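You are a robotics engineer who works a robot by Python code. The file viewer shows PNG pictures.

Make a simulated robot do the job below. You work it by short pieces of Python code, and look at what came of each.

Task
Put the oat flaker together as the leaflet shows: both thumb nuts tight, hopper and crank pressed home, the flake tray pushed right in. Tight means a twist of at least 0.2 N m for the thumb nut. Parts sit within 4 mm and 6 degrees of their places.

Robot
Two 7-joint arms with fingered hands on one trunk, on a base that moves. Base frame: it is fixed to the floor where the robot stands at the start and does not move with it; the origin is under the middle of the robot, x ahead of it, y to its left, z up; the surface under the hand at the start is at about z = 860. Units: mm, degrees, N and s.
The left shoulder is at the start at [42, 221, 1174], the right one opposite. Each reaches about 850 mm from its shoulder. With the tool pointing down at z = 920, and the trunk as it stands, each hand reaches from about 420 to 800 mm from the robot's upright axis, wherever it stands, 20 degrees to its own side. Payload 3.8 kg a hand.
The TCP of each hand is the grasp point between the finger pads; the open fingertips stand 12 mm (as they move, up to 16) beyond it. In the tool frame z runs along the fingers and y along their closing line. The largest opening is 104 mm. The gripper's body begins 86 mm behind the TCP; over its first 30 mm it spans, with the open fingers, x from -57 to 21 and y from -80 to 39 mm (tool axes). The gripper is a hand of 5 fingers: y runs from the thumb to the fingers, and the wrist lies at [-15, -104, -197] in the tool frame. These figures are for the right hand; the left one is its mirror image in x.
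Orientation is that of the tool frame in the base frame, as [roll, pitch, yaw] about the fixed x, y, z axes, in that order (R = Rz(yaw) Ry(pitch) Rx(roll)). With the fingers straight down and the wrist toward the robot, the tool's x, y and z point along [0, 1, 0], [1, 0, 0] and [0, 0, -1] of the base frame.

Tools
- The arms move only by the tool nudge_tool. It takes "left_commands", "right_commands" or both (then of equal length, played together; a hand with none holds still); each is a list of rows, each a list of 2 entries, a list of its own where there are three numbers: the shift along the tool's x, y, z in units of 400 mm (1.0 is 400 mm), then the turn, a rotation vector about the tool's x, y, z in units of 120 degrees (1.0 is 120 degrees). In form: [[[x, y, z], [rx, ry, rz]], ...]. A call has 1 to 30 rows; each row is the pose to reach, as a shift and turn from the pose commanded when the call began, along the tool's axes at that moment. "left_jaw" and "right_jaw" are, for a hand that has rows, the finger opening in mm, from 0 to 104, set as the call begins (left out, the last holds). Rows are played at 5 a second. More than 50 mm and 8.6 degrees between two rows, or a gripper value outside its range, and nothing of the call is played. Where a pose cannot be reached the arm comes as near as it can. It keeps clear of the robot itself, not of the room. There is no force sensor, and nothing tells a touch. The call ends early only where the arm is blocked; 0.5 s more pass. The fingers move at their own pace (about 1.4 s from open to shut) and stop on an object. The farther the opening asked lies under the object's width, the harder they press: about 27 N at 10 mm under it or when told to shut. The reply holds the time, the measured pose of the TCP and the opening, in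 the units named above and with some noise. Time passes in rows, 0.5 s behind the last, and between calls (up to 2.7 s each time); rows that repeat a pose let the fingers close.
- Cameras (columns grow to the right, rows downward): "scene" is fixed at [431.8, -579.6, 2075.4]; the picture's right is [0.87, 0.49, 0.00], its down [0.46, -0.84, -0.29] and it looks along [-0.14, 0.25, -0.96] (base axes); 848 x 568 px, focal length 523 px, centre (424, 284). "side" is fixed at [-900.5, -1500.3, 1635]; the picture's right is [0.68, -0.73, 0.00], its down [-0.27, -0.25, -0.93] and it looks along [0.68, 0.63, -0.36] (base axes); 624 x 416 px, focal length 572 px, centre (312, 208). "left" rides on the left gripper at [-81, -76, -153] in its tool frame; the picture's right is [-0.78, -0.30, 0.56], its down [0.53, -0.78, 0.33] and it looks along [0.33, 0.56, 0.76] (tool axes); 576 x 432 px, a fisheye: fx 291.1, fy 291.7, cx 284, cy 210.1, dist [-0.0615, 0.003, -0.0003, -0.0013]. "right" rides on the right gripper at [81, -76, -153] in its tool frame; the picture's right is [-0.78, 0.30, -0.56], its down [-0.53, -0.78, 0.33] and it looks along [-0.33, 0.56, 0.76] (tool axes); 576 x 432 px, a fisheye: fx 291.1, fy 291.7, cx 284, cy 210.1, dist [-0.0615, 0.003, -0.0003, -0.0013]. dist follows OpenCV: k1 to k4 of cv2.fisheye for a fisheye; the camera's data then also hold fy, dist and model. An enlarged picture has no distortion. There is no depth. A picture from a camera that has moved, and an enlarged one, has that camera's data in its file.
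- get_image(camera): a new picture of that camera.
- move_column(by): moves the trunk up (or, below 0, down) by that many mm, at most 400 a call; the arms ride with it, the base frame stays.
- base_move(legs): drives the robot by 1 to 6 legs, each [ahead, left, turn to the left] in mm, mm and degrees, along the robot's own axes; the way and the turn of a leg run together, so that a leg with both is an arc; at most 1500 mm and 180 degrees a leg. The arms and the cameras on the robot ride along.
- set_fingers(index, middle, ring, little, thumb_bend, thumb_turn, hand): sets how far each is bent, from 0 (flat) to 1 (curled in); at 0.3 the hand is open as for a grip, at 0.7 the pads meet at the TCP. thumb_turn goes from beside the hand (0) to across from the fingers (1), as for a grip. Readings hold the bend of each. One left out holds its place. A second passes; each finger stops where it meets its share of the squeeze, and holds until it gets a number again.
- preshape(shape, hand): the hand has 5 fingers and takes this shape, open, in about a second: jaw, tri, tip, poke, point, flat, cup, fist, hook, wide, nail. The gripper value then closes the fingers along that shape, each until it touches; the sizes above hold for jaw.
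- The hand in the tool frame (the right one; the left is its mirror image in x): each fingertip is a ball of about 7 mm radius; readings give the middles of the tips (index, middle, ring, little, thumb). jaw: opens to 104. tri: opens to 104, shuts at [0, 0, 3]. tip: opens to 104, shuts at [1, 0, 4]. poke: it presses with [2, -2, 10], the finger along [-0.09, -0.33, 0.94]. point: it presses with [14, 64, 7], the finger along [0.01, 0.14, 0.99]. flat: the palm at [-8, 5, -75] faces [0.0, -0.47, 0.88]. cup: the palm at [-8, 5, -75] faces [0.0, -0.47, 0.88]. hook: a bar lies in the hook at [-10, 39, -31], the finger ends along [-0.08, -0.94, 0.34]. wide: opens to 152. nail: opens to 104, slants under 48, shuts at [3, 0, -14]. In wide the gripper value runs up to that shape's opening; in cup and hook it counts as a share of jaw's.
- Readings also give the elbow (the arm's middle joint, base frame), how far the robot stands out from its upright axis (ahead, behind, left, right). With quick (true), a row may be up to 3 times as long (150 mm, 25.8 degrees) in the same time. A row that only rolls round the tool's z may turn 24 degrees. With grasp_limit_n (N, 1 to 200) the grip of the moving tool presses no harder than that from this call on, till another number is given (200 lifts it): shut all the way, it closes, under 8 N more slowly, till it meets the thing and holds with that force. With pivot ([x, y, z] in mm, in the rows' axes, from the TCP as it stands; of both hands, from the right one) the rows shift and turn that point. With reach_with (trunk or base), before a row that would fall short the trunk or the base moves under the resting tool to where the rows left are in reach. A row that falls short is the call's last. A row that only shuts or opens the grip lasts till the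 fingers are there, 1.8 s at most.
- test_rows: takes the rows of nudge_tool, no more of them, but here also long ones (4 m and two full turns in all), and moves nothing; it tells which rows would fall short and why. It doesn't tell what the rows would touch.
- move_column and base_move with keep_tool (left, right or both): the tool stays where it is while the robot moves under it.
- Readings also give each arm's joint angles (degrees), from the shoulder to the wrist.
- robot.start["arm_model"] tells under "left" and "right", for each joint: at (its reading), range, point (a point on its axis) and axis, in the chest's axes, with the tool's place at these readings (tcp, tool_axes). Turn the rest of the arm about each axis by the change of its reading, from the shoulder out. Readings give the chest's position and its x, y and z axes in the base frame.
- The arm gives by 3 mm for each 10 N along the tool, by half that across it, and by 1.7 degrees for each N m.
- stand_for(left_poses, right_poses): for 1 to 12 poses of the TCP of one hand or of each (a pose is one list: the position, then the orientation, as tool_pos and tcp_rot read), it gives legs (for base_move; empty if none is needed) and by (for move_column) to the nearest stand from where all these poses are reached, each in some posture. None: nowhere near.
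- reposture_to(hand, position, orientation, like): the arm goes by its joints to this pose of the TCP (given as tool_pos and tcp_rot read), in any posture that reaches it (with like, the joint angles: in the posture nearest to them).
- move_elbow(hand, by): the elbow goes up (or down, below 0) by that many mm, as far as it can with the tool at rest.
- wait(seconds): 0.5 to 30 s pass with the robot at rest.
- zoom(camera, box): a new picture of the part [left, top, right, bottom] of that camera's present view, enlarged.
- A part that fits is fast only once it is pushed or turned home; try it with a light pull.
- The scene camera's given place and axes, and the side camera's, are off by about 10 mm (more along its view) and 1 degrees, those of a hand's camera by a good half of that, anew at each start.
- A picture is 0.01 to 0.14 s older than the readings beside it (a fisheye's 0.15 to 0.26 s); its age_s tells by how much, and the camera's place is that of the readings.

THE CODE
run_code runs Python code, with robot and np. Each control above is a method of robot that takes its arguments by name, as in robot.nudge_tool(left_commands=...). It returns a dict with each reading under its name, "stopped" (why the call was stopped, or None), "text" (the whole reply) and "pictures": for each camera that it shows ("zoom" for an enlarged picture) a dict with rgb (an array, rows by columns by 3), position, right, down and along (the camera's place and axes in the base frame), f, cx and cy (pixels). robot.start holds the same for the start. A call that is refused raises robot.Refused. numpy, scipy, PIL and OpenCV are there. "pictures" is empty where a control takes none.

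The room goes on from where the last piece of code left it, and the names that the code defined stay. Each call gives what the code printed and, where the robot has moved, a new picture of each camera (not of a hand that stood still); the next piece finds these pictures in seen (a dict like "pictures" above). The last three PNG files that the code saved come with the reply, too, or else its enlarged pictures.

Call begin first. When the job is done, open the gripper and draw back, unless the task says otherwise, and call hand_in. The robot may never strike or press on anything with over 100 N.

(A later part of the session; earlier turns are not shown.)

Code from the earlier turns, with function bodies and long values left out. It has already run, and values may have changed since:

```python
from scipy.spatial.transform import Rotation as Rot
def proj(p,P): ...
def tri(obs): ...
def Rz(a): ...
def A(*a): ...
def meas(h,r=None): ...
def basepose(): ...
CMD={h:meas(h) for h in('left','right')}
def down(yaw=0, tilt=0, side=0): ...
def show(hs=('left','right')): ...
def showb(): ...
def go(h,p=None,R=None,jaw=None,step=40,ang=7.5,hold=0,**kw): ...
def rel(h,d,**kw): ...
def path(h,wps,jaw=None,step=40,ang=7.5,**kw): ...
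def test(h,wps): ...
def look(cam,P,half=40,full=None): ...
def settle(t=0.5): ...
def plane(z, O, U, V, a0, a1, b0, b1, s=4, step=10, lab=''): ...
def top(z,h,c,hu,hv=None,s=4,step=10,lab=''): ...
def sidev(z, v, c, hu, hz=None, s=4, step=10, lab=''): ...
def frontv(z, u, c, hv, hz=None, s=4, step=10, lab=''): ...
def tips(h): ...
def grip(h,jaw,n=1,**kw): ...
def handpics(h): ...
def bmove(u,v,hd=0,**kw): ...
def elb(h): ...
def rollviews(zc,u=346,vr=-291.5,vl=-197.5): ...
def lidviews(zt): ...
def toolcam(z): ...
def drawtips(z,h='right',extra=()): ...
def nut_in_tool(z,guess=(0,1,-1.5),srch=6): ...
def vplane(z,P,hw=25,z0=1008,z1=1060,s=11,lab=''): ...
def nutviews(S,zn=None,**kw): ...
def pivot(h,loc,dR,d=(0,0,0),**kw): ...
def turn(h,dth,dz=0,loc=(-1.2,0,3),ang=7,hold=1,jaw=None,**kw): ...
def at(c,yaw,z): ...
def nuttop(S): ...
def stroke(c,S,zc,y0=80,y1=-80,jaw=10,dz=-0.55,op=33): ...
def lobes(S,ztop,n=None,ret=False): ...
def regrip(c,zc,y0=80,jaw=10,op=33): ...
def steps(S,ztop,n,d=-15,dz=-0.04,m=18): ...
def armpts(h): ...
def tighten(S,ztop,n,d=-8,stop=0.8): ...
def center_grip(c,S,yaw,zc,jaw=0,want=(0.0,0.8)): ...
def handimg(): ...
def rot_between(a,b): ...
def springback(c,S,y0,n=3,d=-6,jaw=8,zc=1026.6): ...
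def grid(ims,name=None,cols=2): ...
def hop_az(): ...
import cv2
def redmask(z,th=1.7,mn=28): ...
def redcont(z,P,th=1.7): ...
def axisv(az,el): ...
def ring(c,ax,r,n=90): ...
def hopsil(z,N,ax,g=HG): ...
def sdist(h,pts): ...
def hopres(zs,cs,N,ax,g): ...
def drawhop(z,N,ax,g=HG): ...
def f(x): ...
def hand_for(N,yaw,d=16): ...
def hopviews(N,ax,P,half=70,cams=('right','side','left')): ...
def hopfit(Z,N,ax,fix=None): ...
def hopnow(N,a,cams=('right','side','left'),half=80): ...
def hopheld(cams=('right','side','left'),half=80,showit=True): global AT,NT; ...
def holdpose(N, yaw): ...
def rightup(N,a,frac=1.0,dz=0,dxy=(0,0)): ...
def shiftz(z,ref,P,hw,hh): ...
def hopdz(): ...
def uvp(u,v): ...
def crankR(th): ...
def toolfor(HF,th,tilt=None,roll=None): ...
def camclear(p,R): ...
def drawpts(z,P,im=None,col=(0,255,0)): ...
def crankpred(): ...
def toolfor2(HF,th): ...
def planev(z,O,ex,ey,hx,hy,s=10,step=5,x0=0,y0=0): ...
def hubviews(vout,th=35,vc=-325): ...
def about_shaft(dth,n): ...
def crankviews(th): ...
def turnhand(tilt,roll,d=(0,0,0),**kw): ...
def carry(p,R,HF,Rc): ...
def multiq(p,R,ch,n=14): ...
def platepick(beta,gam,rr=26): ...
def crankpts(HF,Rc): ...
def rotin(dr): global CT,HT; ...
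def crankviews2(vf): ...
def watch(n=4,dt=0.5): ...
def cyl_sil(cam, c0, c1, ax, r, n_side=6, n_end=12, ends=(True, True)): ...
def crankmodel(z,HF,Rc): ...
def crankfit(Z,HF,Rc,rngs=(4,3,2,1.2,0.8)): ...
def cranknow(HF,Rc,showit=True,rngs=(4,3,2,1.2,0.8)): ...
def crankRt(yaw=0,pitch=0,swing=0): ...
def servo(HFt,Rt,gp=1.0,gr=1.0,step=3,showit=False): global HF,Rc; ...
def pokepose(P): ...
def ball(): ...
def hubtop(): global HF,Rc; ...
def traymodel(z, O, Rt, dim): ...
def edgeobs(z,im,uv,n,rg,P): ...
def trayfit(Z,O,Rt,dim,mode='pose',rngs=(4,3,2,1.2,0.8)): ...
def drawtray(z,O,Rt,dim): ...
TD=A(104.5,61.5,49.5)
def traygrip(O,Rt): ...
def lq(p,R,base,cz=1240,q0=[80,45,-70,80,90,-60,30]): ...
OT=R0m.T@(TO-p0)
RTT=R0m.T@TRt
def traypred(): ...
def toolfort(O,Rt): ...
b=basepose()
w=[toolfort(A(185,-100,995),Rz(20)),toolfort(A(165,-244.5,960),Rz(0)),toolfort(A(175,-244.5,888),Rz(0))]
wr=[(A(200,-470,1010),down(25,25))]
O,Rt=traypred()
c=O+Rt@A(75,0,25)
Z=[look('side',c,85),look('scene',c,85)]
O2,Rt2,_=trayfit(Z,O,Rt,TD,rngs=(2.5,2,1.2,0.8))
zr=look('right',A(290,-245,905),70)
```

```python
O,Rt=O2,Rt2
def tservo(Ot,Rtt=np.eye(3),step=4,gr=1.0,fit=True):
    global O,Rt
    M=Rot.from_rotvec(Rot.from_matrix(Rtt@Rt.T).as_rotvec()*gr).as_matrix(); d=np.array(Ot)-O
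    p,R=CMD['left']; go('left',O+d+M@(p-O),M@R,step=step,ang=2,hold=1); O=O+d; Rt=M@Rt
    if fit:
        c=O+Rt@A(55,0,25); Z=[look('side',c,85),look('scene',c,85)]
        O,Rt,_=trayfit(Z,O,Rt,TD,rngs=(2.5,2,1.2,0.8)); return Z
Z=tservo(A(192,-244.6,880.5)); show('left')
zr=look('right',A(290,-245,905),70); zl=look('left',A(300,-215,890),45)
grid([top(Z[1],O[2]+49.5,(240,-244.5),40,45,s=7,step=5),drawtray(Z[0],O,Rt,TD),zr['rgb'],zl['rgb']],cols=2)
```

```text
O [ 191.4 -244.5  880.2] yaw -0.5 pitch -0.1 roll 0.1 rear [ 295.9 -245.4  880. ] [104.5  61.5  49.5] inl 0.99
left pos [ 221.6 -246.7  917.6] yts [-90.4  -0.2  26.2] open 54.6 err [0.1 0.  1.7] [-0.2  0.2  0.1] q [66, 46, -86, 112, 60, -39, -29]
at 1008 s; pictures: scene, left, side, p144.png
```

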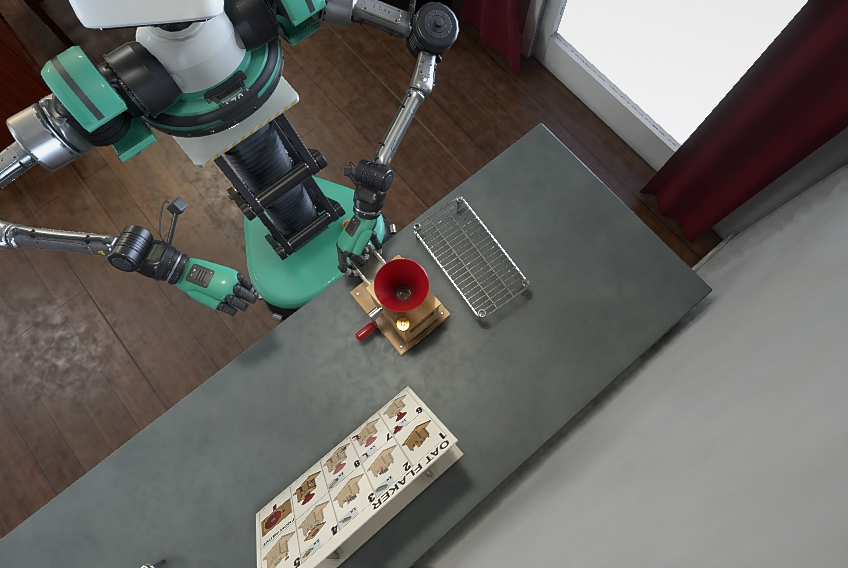

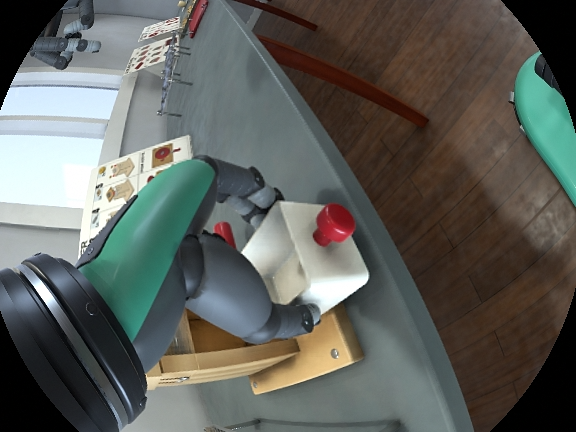

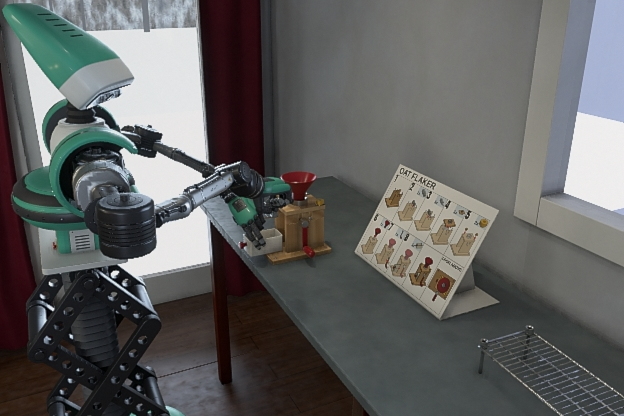

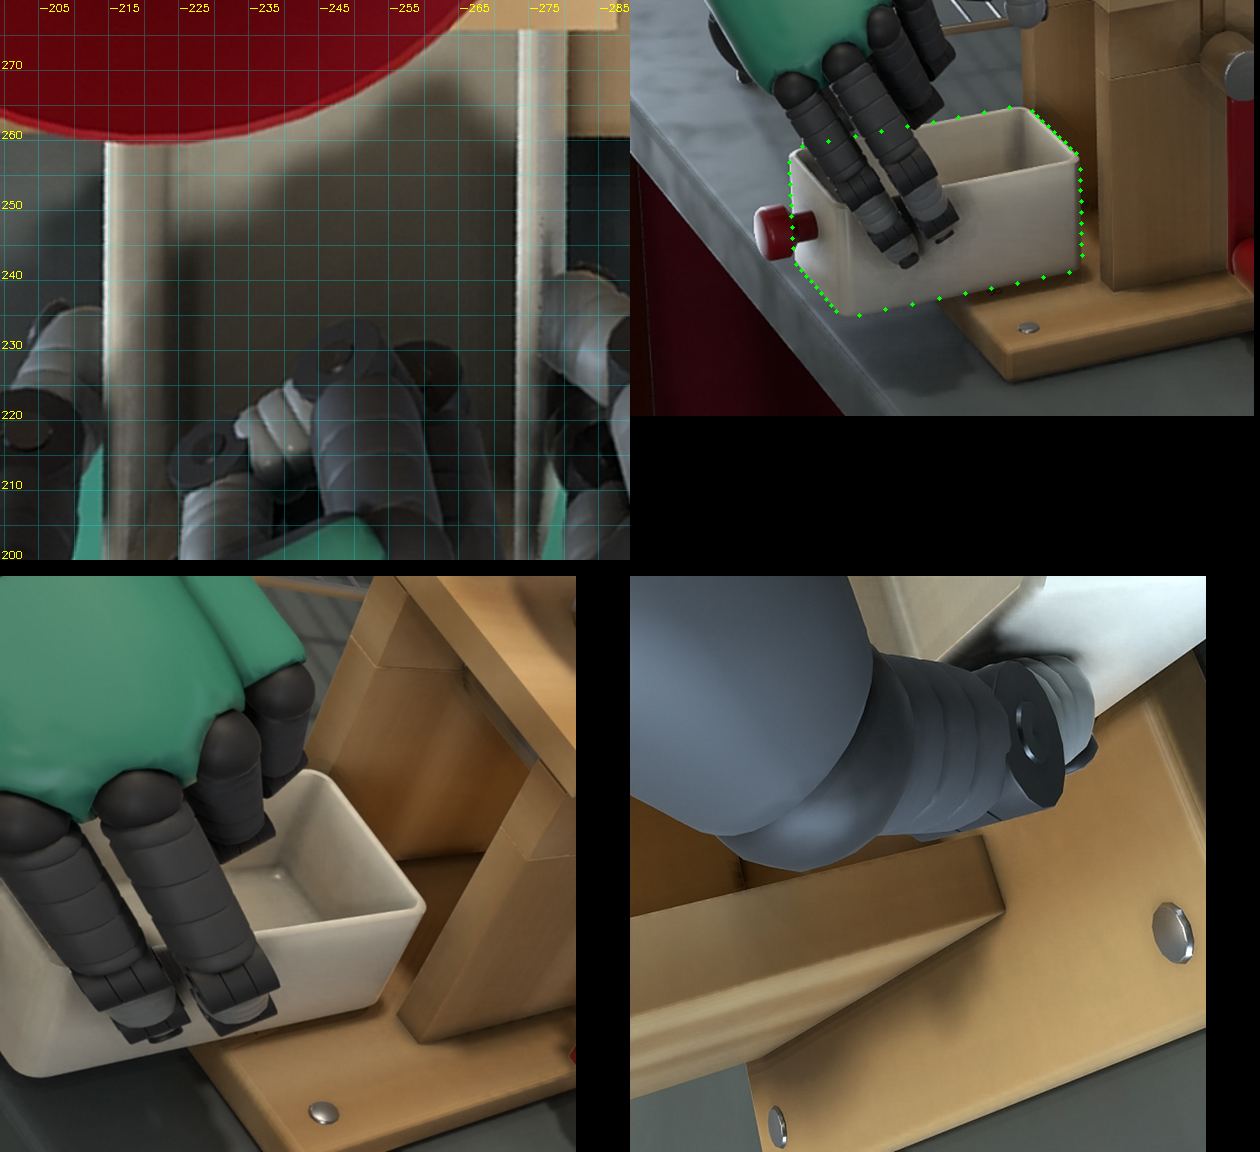

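```python
for u in (204,220,237):
    Z=tservo(A(u,-244.6,879.5),step=4,gr=0.5); show('left')
    if O[0]<u-3: break
zr=look('right',A(290,-245,905),70); zl=look('left',A(300,-215,890),45)
grid([drawtray(Z[0],O,Rt,TD),zr['rgb'],zl['rgb']],cols=3)
```

```text
O [ 204.  -244.9  879.2] yaw -0.4 pitch -0.1 roll -0.0 rear [ 308.5 -245.6  879.1] [104.5  61.5  49.5] inl 0.91
left pos [ 233.9 -245.6  916.6] yts [-90.4  -0.2  26.2] open 54.0 err [-0.3  1.   1.3] [-0.2  0.2 -0.1] q [67, 45, -86, 109, 63, -38, -32]
O [ 219.7 -245.4  879.9] yaw -0.8 pitch 0.8 roll -0.5 rear [ 324.2 -246.8  881.3] [104.5  61.5  49.5] inl 0.92
left pos [ 250.1 -245.9  917.1] yts [-90.1  -0.3  26.1] open 54.0 err [0.1 0.3 1.5] [-0.1  0.4  0. ] q [68, 44, -86, 106, 66, -38, -34]
O [ 237.5 -245.1  878.9] yaw -0.9 pitch 1.3 roll -0.7 rear [ 342.  -246.7  881.3] [104.5  61.5  49.5] inl 0.94
left pos [ 266.1 -244.5  916.2] yts [-89.7  -0.6  26.3] open 54.0 err [-1.5  0.9  1.2] [-0.  -0.2  0. ] q [68, 42, -86, 102, 68, -38, -37]
at 1012 s; pictures: scene, left, side, p145.png
```

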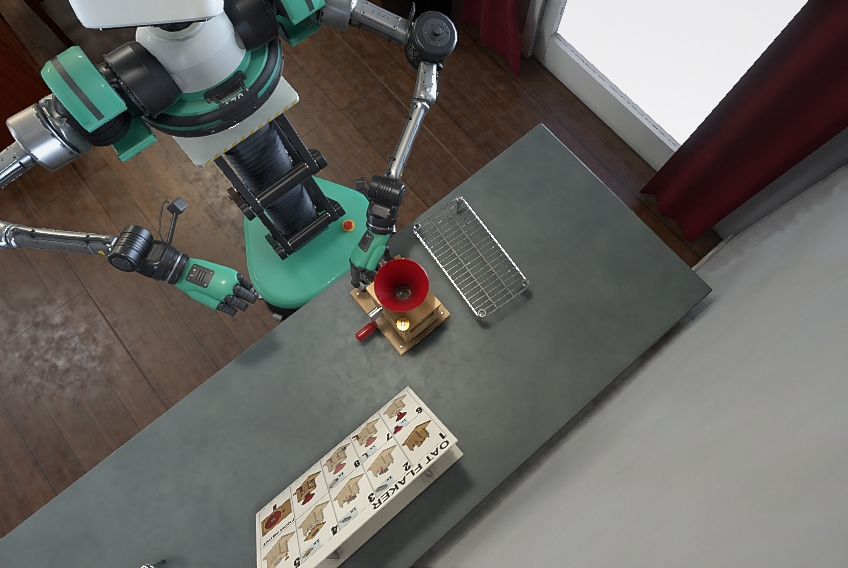

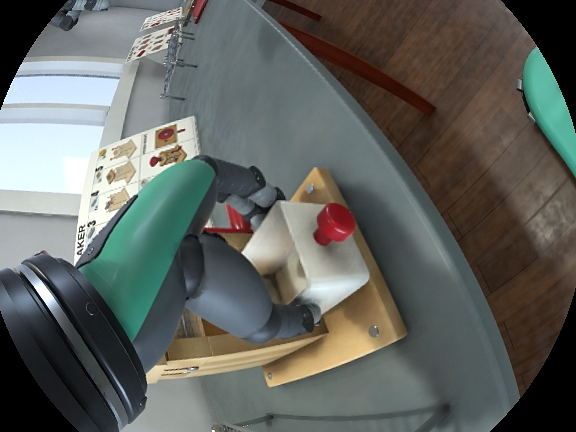

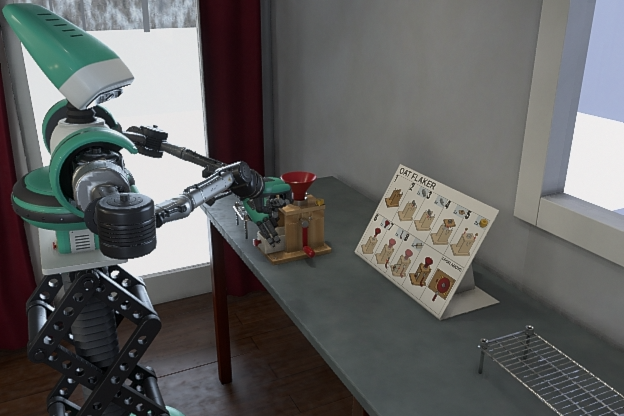

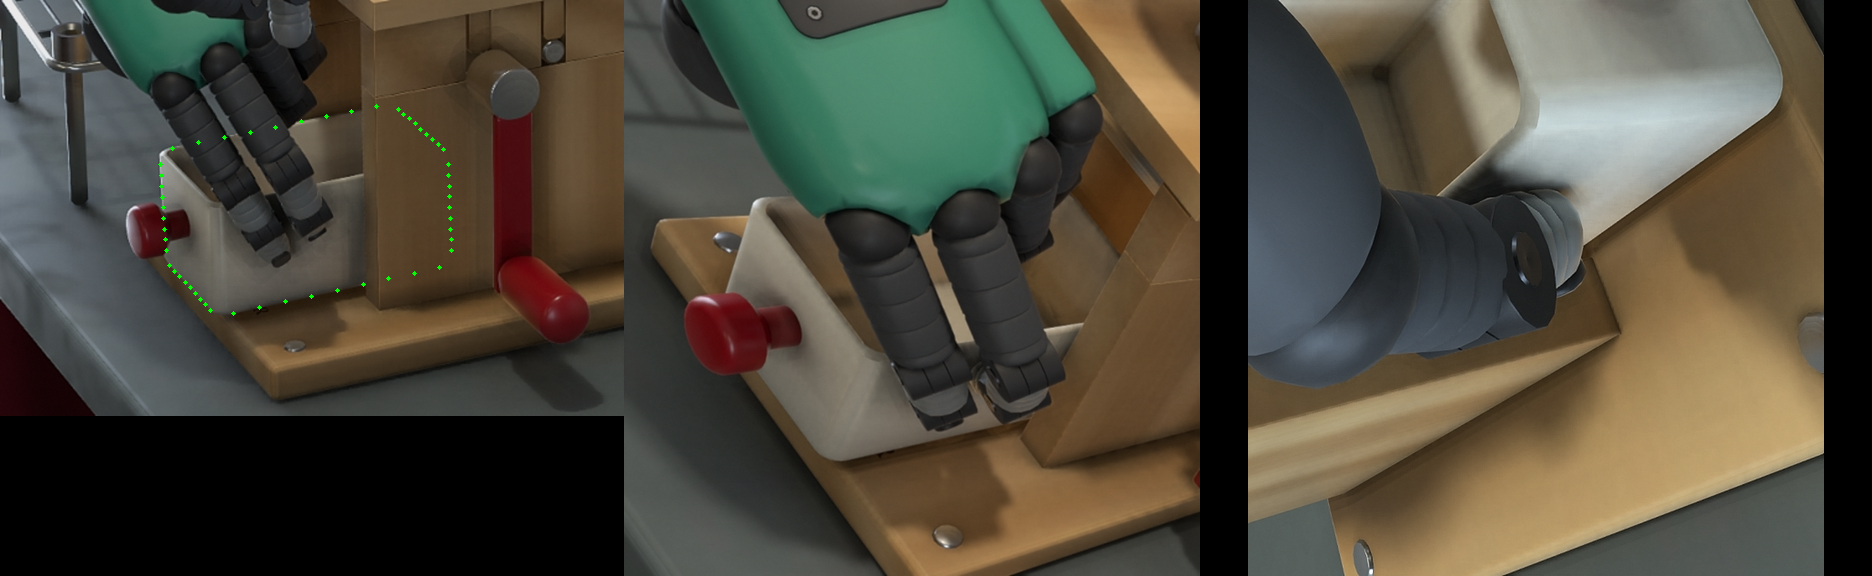

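```python
rel('left',(0,0.5,-3.3),step=1.5,hold=1); show('left')
grip('left',78,n=3,grasp_limit_n=200); tips('left')
p,R=CMD['left']; go('left',p-R[:,2]*45+A(-5,0,0),R,step=8); 
go('left',A(190,-190,1030),down(-60,10,15),step=20); show('left'); settle(0.5)
c=A(290,-244.5,900); Z=[look('side',c,85),look('scene',c,85)]
O,Rt,_=trayfit(Z,A(237.5,-244.6,876),np.eye(3),TD,mode='flat',rngs=(2.5,2,1.2,0.8))
zl=look('left',A(260,-245,900),70)
grid([drawtray(z,O,Rt,TD) for z in Z+[zl] if z is not None],cols=2)
```

```text
left pos [ 265.1 -244.1  914. ] yts [-89.8  -0.7  26.1] open 54.0 err [-2.5  0.8  2.3] [ 0.1  0.  -0.1] q [68, 42, -86, 102, 68, -38, -38]
left tri open 80.2 bend [0.4, 0.4, 0.95, 0.96, 0.39, 0.99] tips [[-8.6, 46.4, 3.4], [8.7, 45.9, 4.4], [24.9, -7.7, -55.6], [35.2, -6.9, -62.1], [-0.1, -46.9, 3.4]]
left pos [ 188.5 -188.9 1031.3] yts [-60.1  10.2  14.6] open 80.2 err [-1.5  1.1  1.3] [-0.3  0.2 -0.2] q [68, 64, -74, 133, 55, -48, 12]
O [ 236.4 -245.   876. ] yaw -0.1 pitch 0.0 roll 0.0 rear [ 340.9 -245.2  876. ] [104.5  61.5  49.5] inl 0.9
at 1019 s; pictures: scene, left, side, p146.png
```

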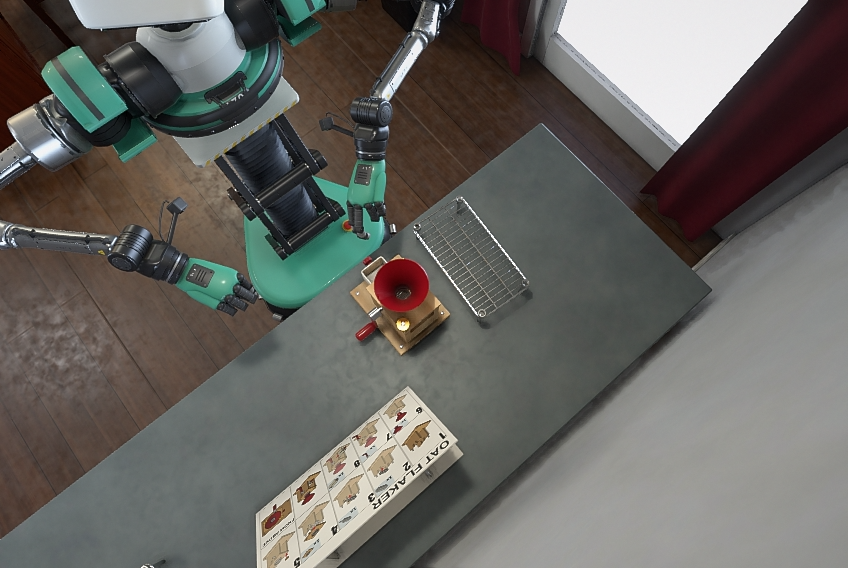

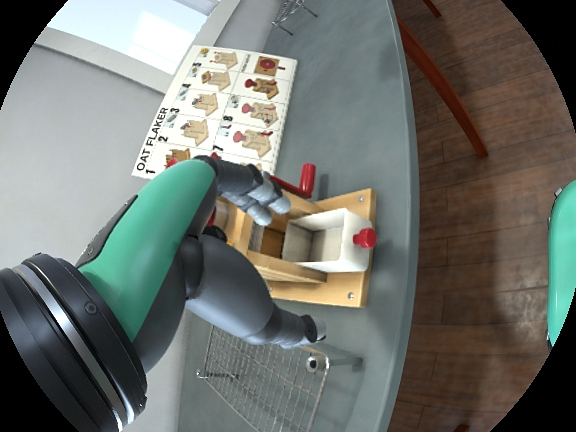

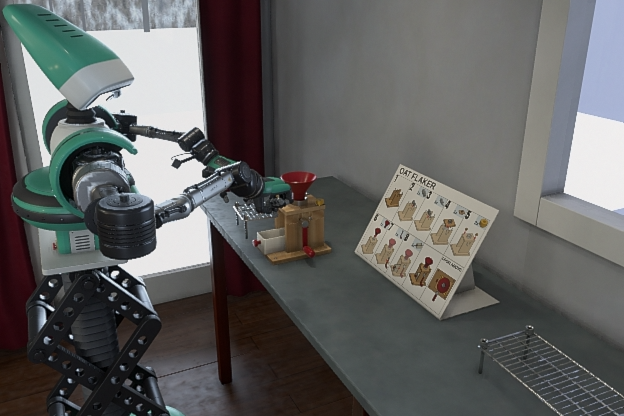

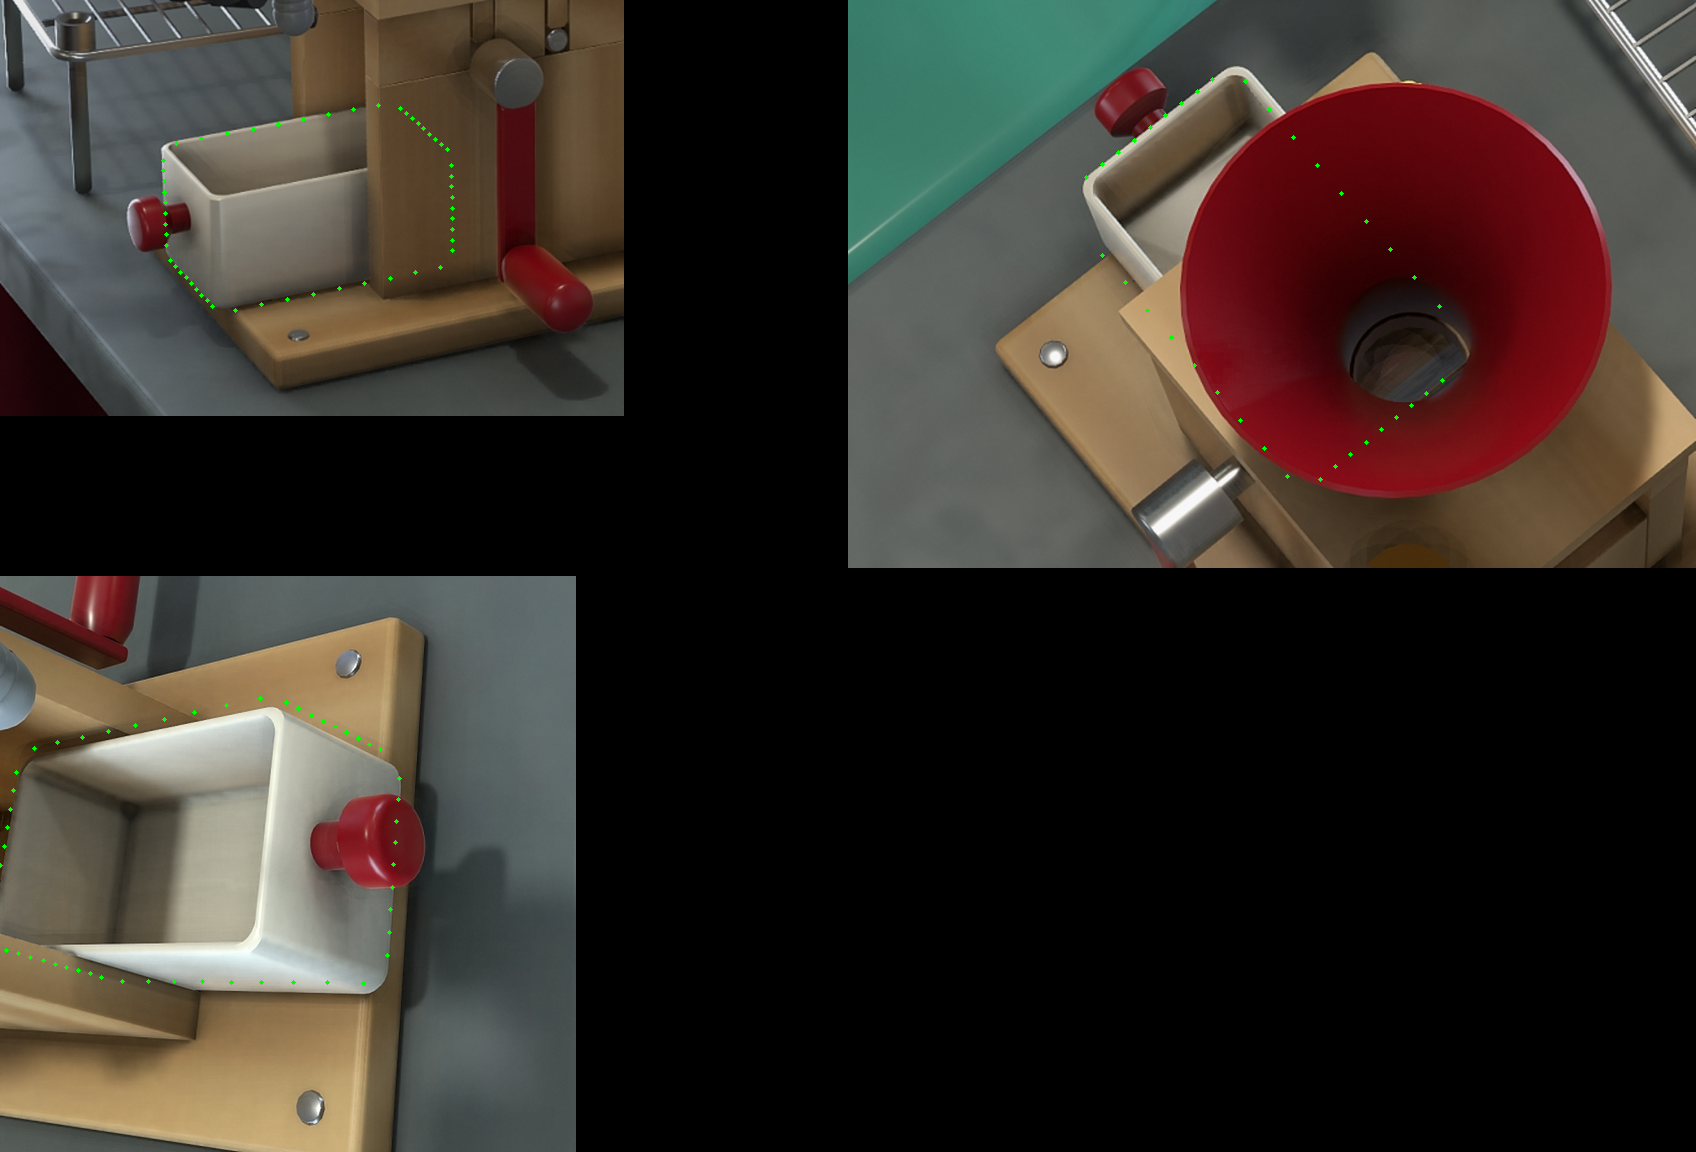

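```python
zd=Z[0]; zs=Z[1]
def blob(z,P):
    m=redmask(z,1.9); n,lab,st,ce=cv2.connectedComponentsWithStats(m); uv=proj(z,P); k=1+np.argmin([np.linalg.norm(c-uv)+(1e3 if s[4]<200 else 0) for c,s in zip(ce[1:],st[1:])]); return ce[k]
K=tri([(z,*blob(z,A(220,-245,905))) for z in (zd,zs)]); print('knob',K)
go('left',A(230,-110,1090),down(-40,15,10),step=25)
bmove(-300,-190,0); show('right'); show('left')
go('left',A(260,0,1090),down(-45,25,0),step=25); show('left')
Rq=down(0,60,0); BL=A(2.2,2,3.8)
def ballpose(P): return np.array(P)-Rq@BL,Rq
w=[(A(160,-300,1010),down(10,45)),ballpose(A(180,-245,935)),ballpose(A(192,-245,906))]
print(test('right',w+[ballpose(A(285,-245,906))]))
```

```text
knob (array([ 222.6 , -243.27,  907.13]), [2.1, 2.1])
base [-300.2 -190.4    0.1] chest [-315. -190. 1253.] trunk [-324.0, 133.0] t 1023.8
right pos [ 124.2 -402.4 1089.6] yts [29.9 19.9 -0.1] open 0.0 err [0. 0. 0.] [0. 0. 0.] q [92, 94, -91, 138, 67, -34, 26]
left pos [ 161.1  -29.4 1090.8] yts [-39.8  15.   10.1] open 80.2 err [0. 0. 0.] [0. 0. 0.] q [70, 75, -66, 132, 60, -49, 23]
left pos [ 259.9   -0.4 1091.3] yts [-45.2  25.3   0. ] open 80.2 err [-0.1 -0.4  1.3] [-0.2 -0.2 -0.2] q [66, 67, -62, 103, 100, -34, -22]
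every row is in reach
right fingertips at the last pose, as now bent (base frame): [[177.0, -330.0, 906.0], [131.0, -324.0, 927.0], [118.0, -336.0, 929.0], [107.0, -345.0, 930.0], [142.0, -312.0, 925.0]]
at 1025 s; pictures: scene, right, left, side
```

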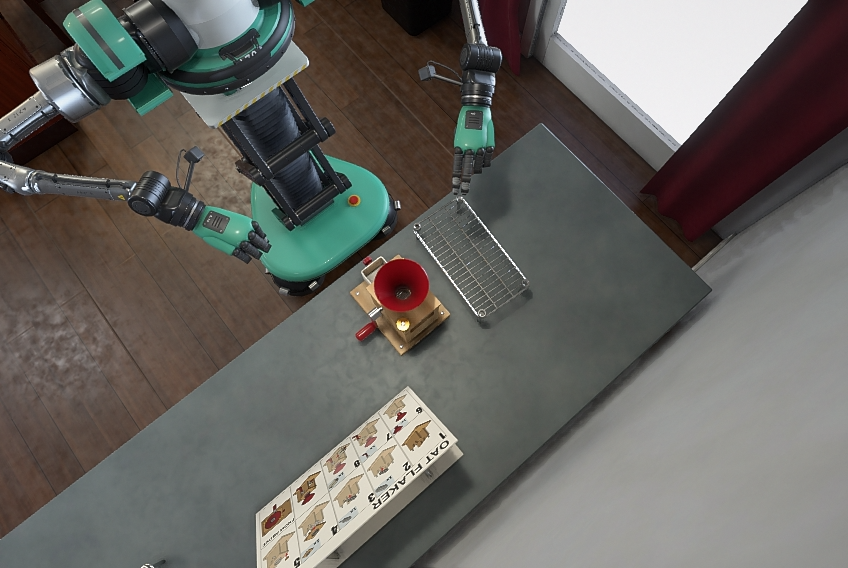

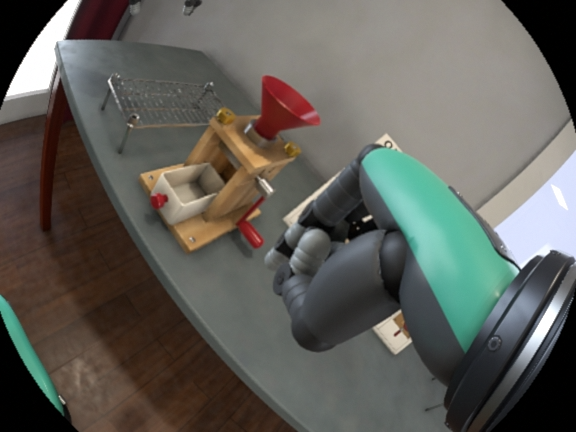

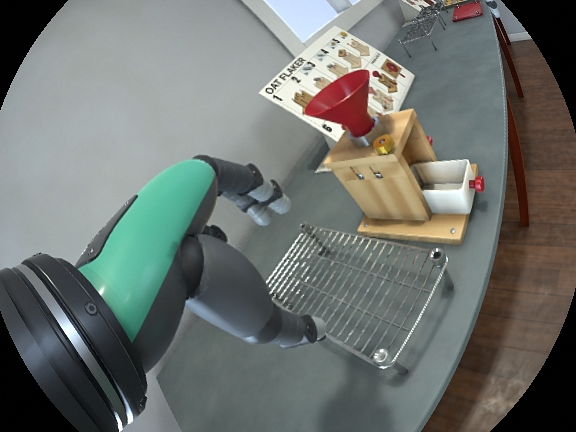

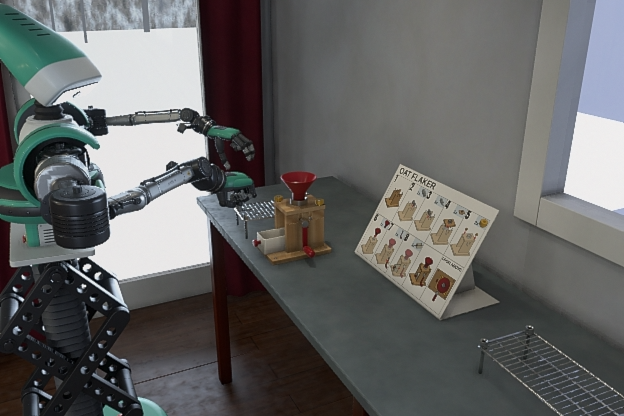

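```python
show('right'); show('left'); showb()
print(ball())
for p,R in w: print(np.round(p,1))
print(test('right',w))
```

```text
right pos [ 124.2 -402.5 1089.6] yts [29.9 19.9 -0.1] open 0.0 err [ 0.  -0.1  0. ] [0. 0. 0.] q [92, 94, -91, 138, 67, -34, 26]
left pos [ 259.9   -0.4 1091.3] yts [-45.2  25.3   0. ] open 80.2 err [-0.1 -0.4  1.3] [-0.2 -0.2 -0.2] q [66, 67, -62, 103, 100, -34, -22]
base [-300.2 -190.4    0.1] chest [-315.  -190.1 1253. ] trunk [-324.0, 133.0] t 1025.3
[ 124.86 -400.77 1087.36]
[ 160. -300. 1010.]
[ 175.7 -247.2  935.2]
[ 187.7 -247.2  906.2]
every row is in reach
right fingertips at the last pose, as now bent (base frame): [[91.0, -296.0, 906.0], [44.0, -290.0, 927.0], [31.0, -302.0, 929.0], [20.0, -312.0, 930.0], [55.0, -278.0, 925.0]]
at 1025 s; pictures: scene, side
```

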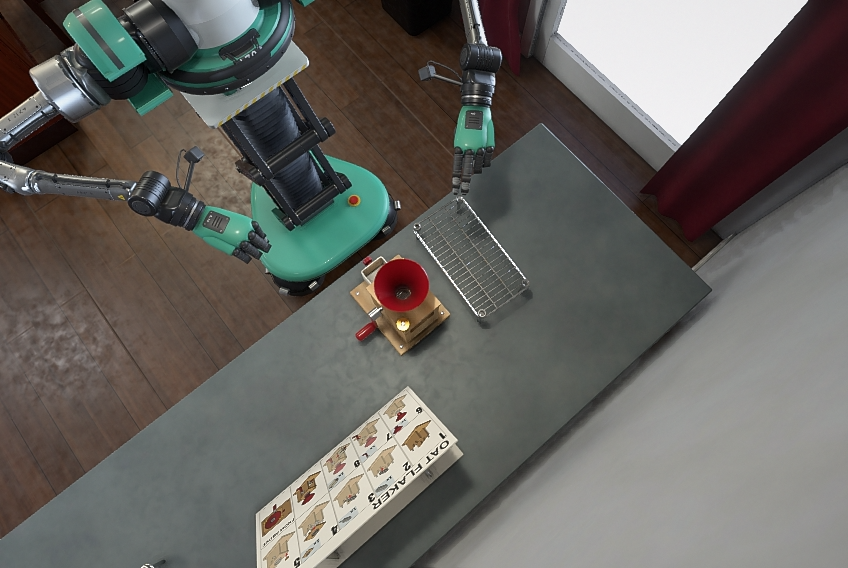

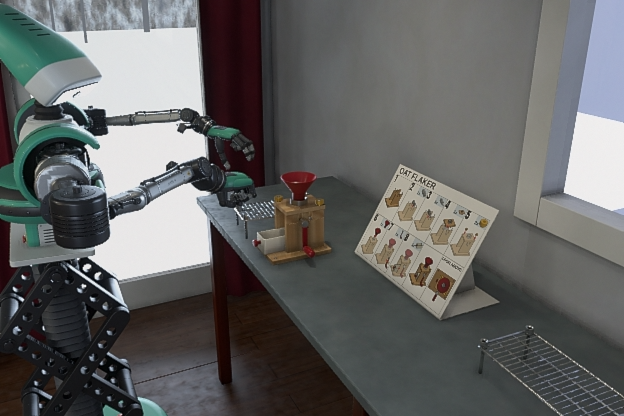

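```python
path('right',w,step=25); settle(0.6); show('right'); print(ball())
c=A(225,-245,906)
Z=[look('side',c,70),look('scene',c,70),look('left',c,70),look('right',c,60)]
grid([z['rgb'] for z in Z if z is not None],2)
```

```text
right pos [ 189.3 -247.   907.3] yts [ 0.  59.8 -0. ] open 0.0 err [1.6 0.2 1.1] [0.  0.2 0. ] q [53, 33, -106, 101, -54, -88, 116]
[ 191.83 -245.77  906.51]
at 1029 s; pictures: scene, right, side, p147.png
```

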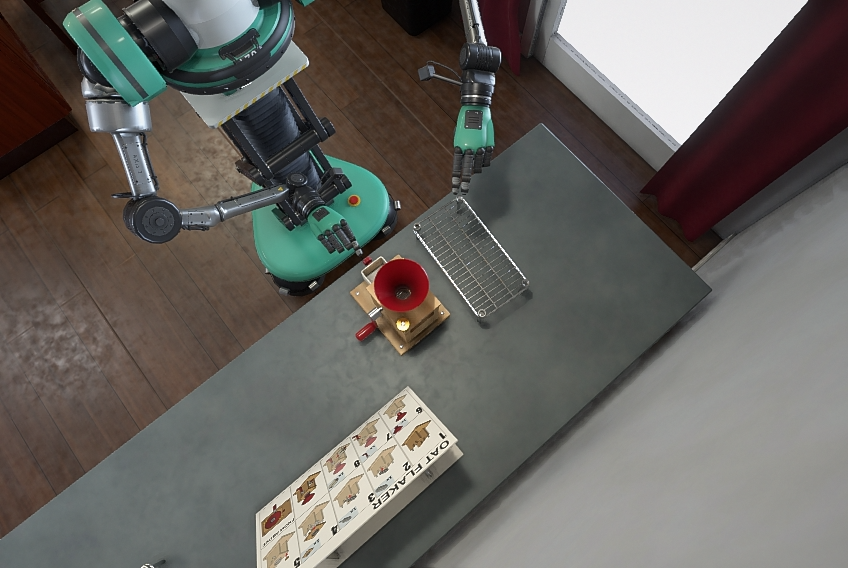

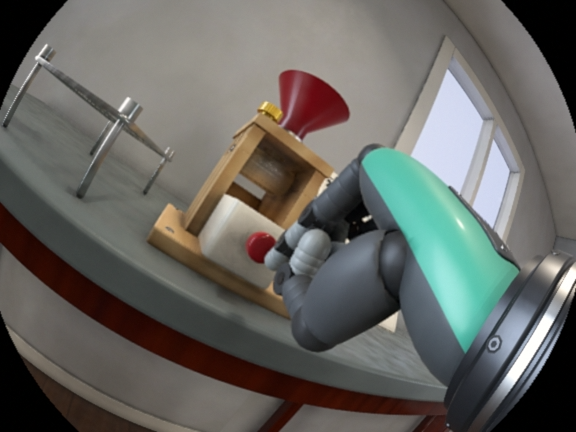

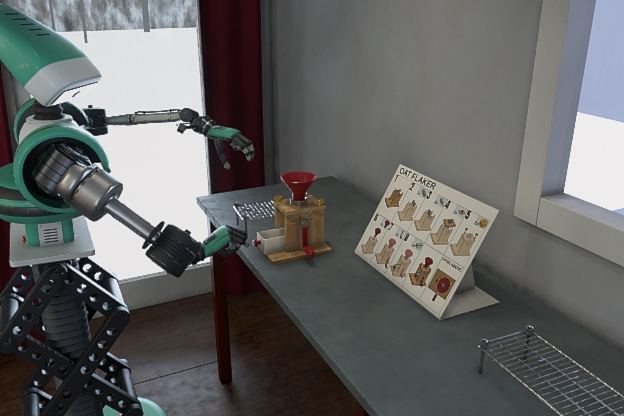

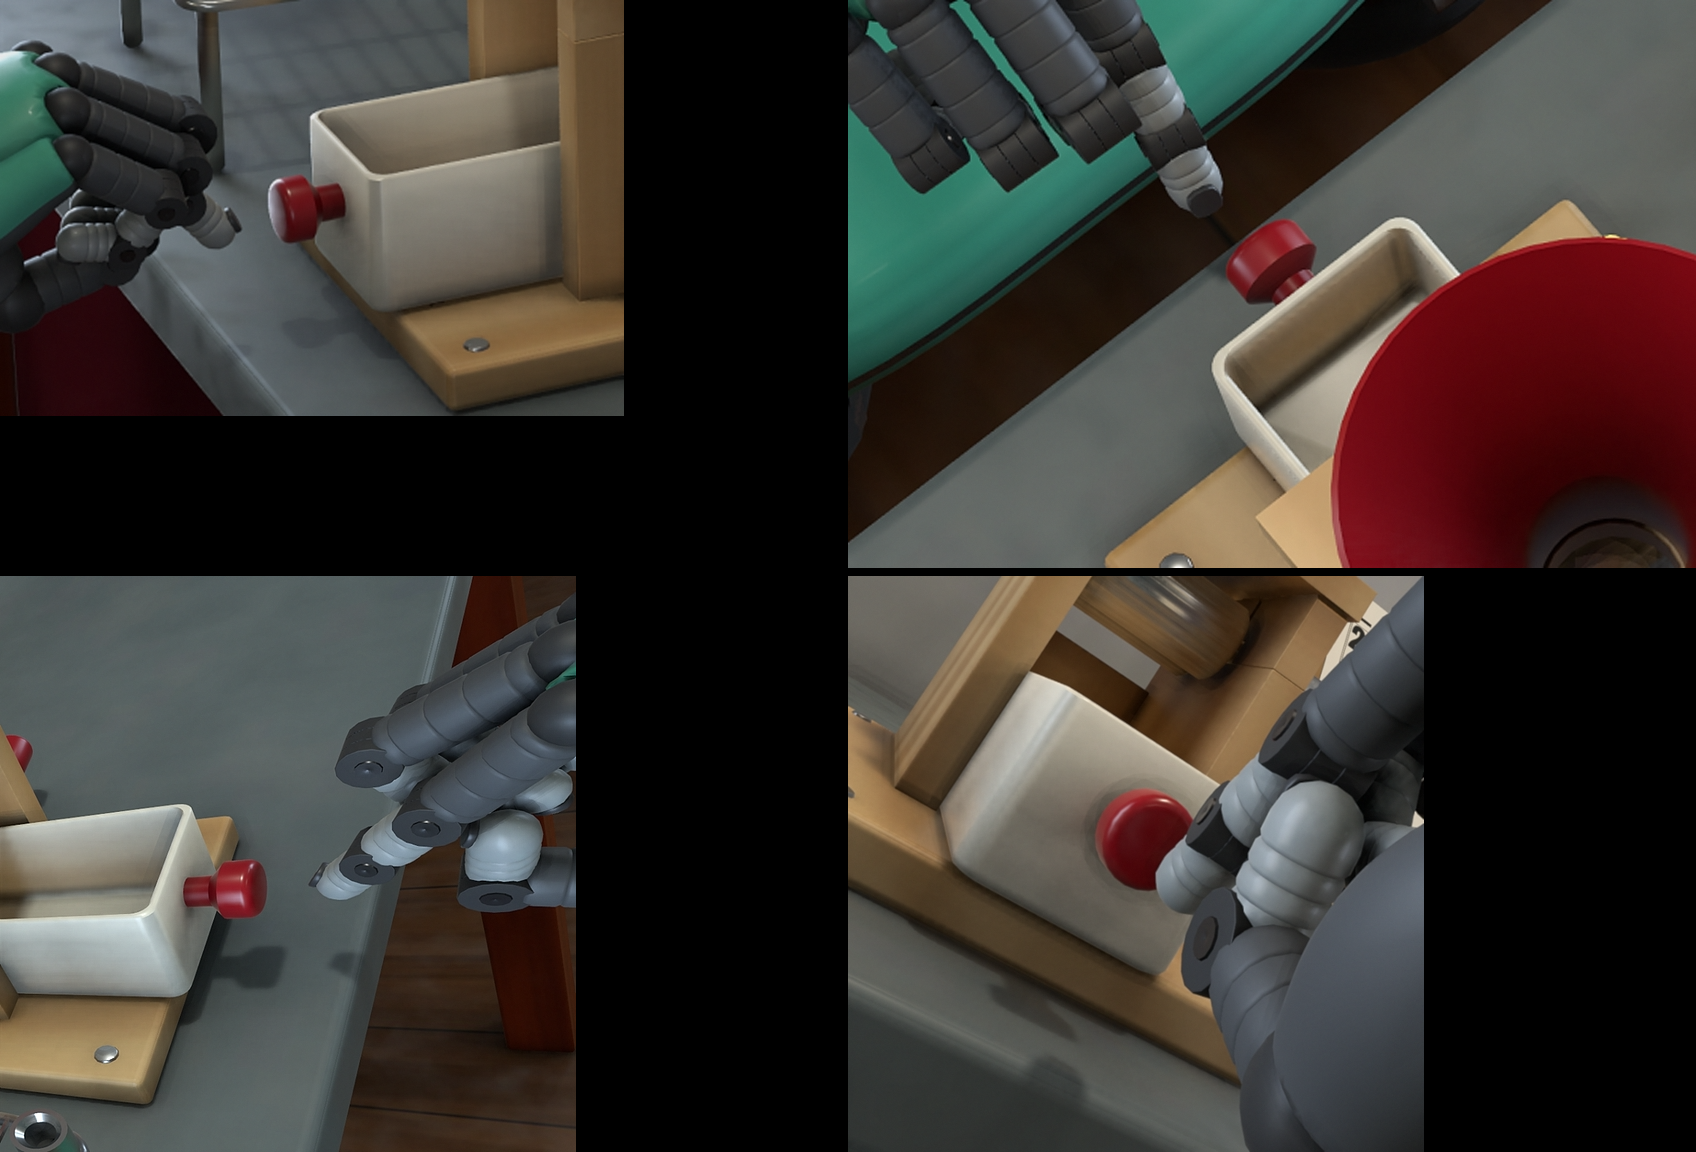

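```python
go('right',*ballpose(A(202,-245,906)),step=5)
go('right',*ballpose(A(240,-245,906)),step=4); settle(0.5); show('right'); print(ball())
c=A(260,-245,906)
Z=[look('side',c,85),look('scene',c,85),look('left',c,80),look('right',c,60)]
grid([z['rgb'] for z in Z if z is not None],2)
```

```text
right pos [ 236.  -245.4  906.9] yts [ 0.  59.8 -0. ] open 0.0 err [0.3 1.8 0.7] [0.  0.2 0. ] q [55, 30, -104, 94, -51, -83, 119]
[ 238.58 -244.22  906.11]
at 1033 s; pictures: scene, right, side, p148.png
```

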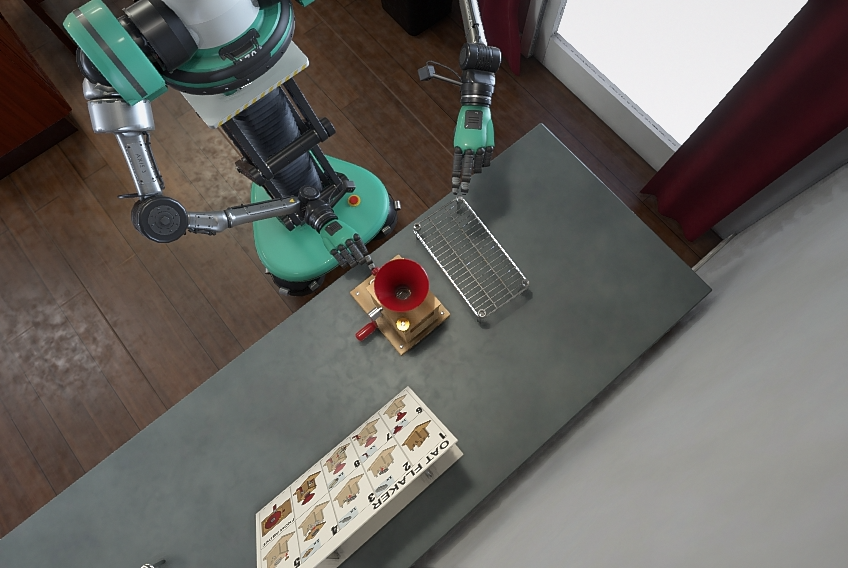

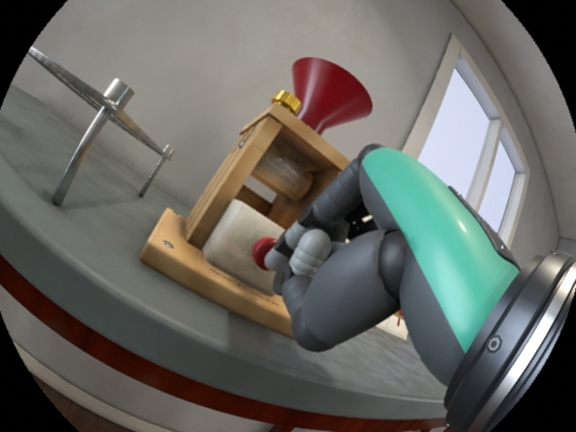

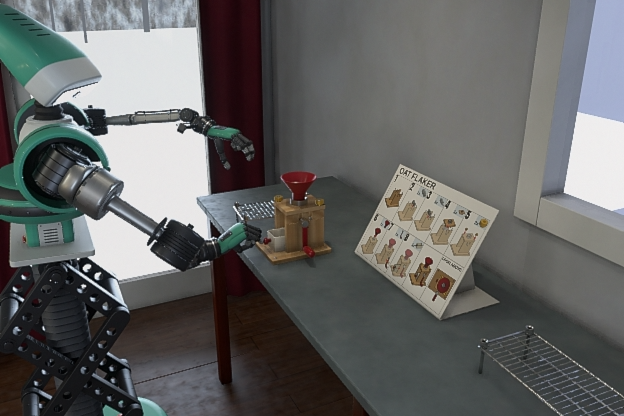

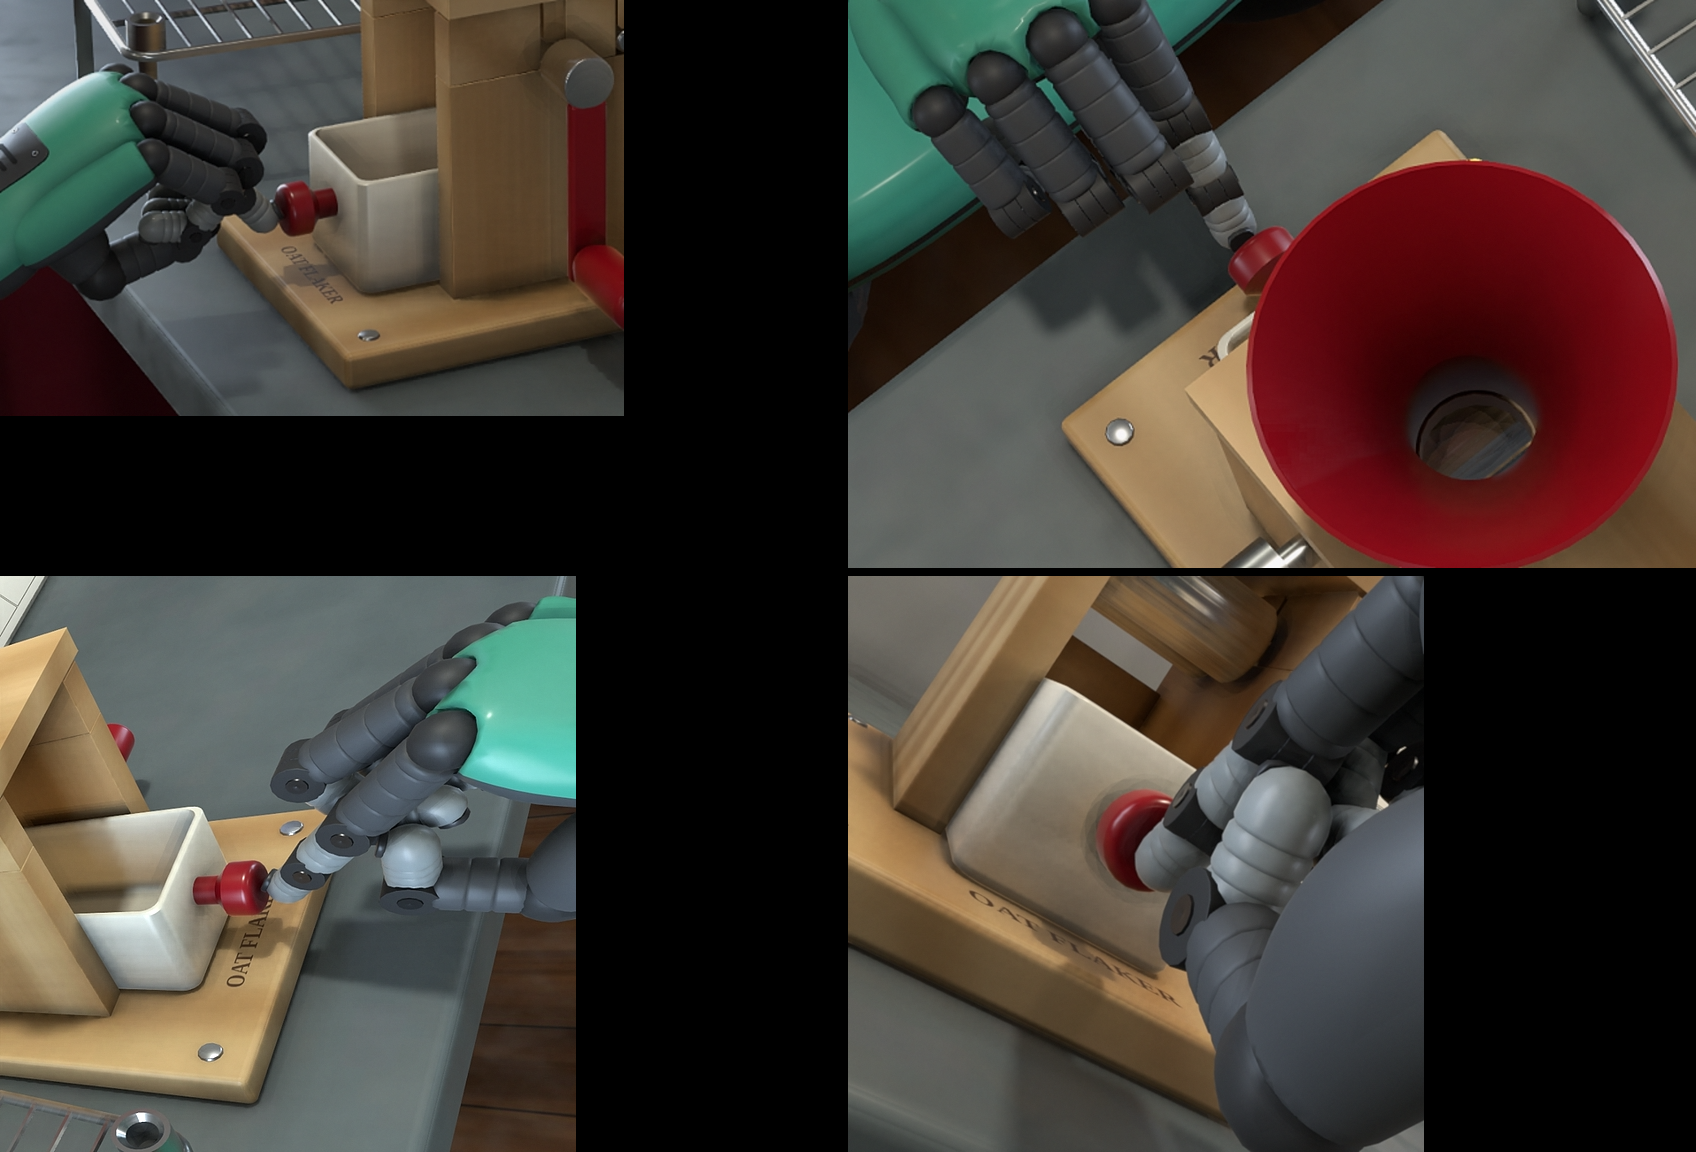

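```python
def knobu(guess):
    P=A(guess,-244.5,906.5); out=[]
    for cam in('side','left'):
        z=look(cam,P,45); b=blob(z,P); a0=proj(z,P); a1=proj(z,P+A(1,0,0)); d=a1-a0
        out.append(guess+((b-a0)@d)/(d@d))
    return np.round(out,1)
print('now',knobu(256),ball())
for u in (262,268,271,274):
    go('right',*ballpose(A(u,-245.3,906.5)),step=3); settle(0.5)
    print(u,'err',(meas('right')[0]-CMD['right'][0]).round(1),'ball',ball().round(1),'knob',knobu(min(u+16,292)))
c=A(290,-245,906)
Z=[look('side',c,85),look('left',c,80),look('right',c,60)]
grid([z['rgb'] for z in Z if z is not None],3)
```

```text
now [257.  256.4] [ 238.58 -244.22  906.11]
262 err [0.3 2.  0.2] ball [ 260.9 -242.3  905.6] knob [279.  278.7]
268 err [-0.3  0.9  1.7] ball [ 266.3 -243.4  907.1] knob [285.  284.6]
271 err [-0.2  1.3  0.8] ball [ 269.4 -243.   906.2] knob [288.1 287.6]
274 err [0.5 0.3 0.5] ball [ 273.1 -244.   905.9] knob [291.1 290.4]
at 1039 s; pictures: scene, right, side, p149.png
```

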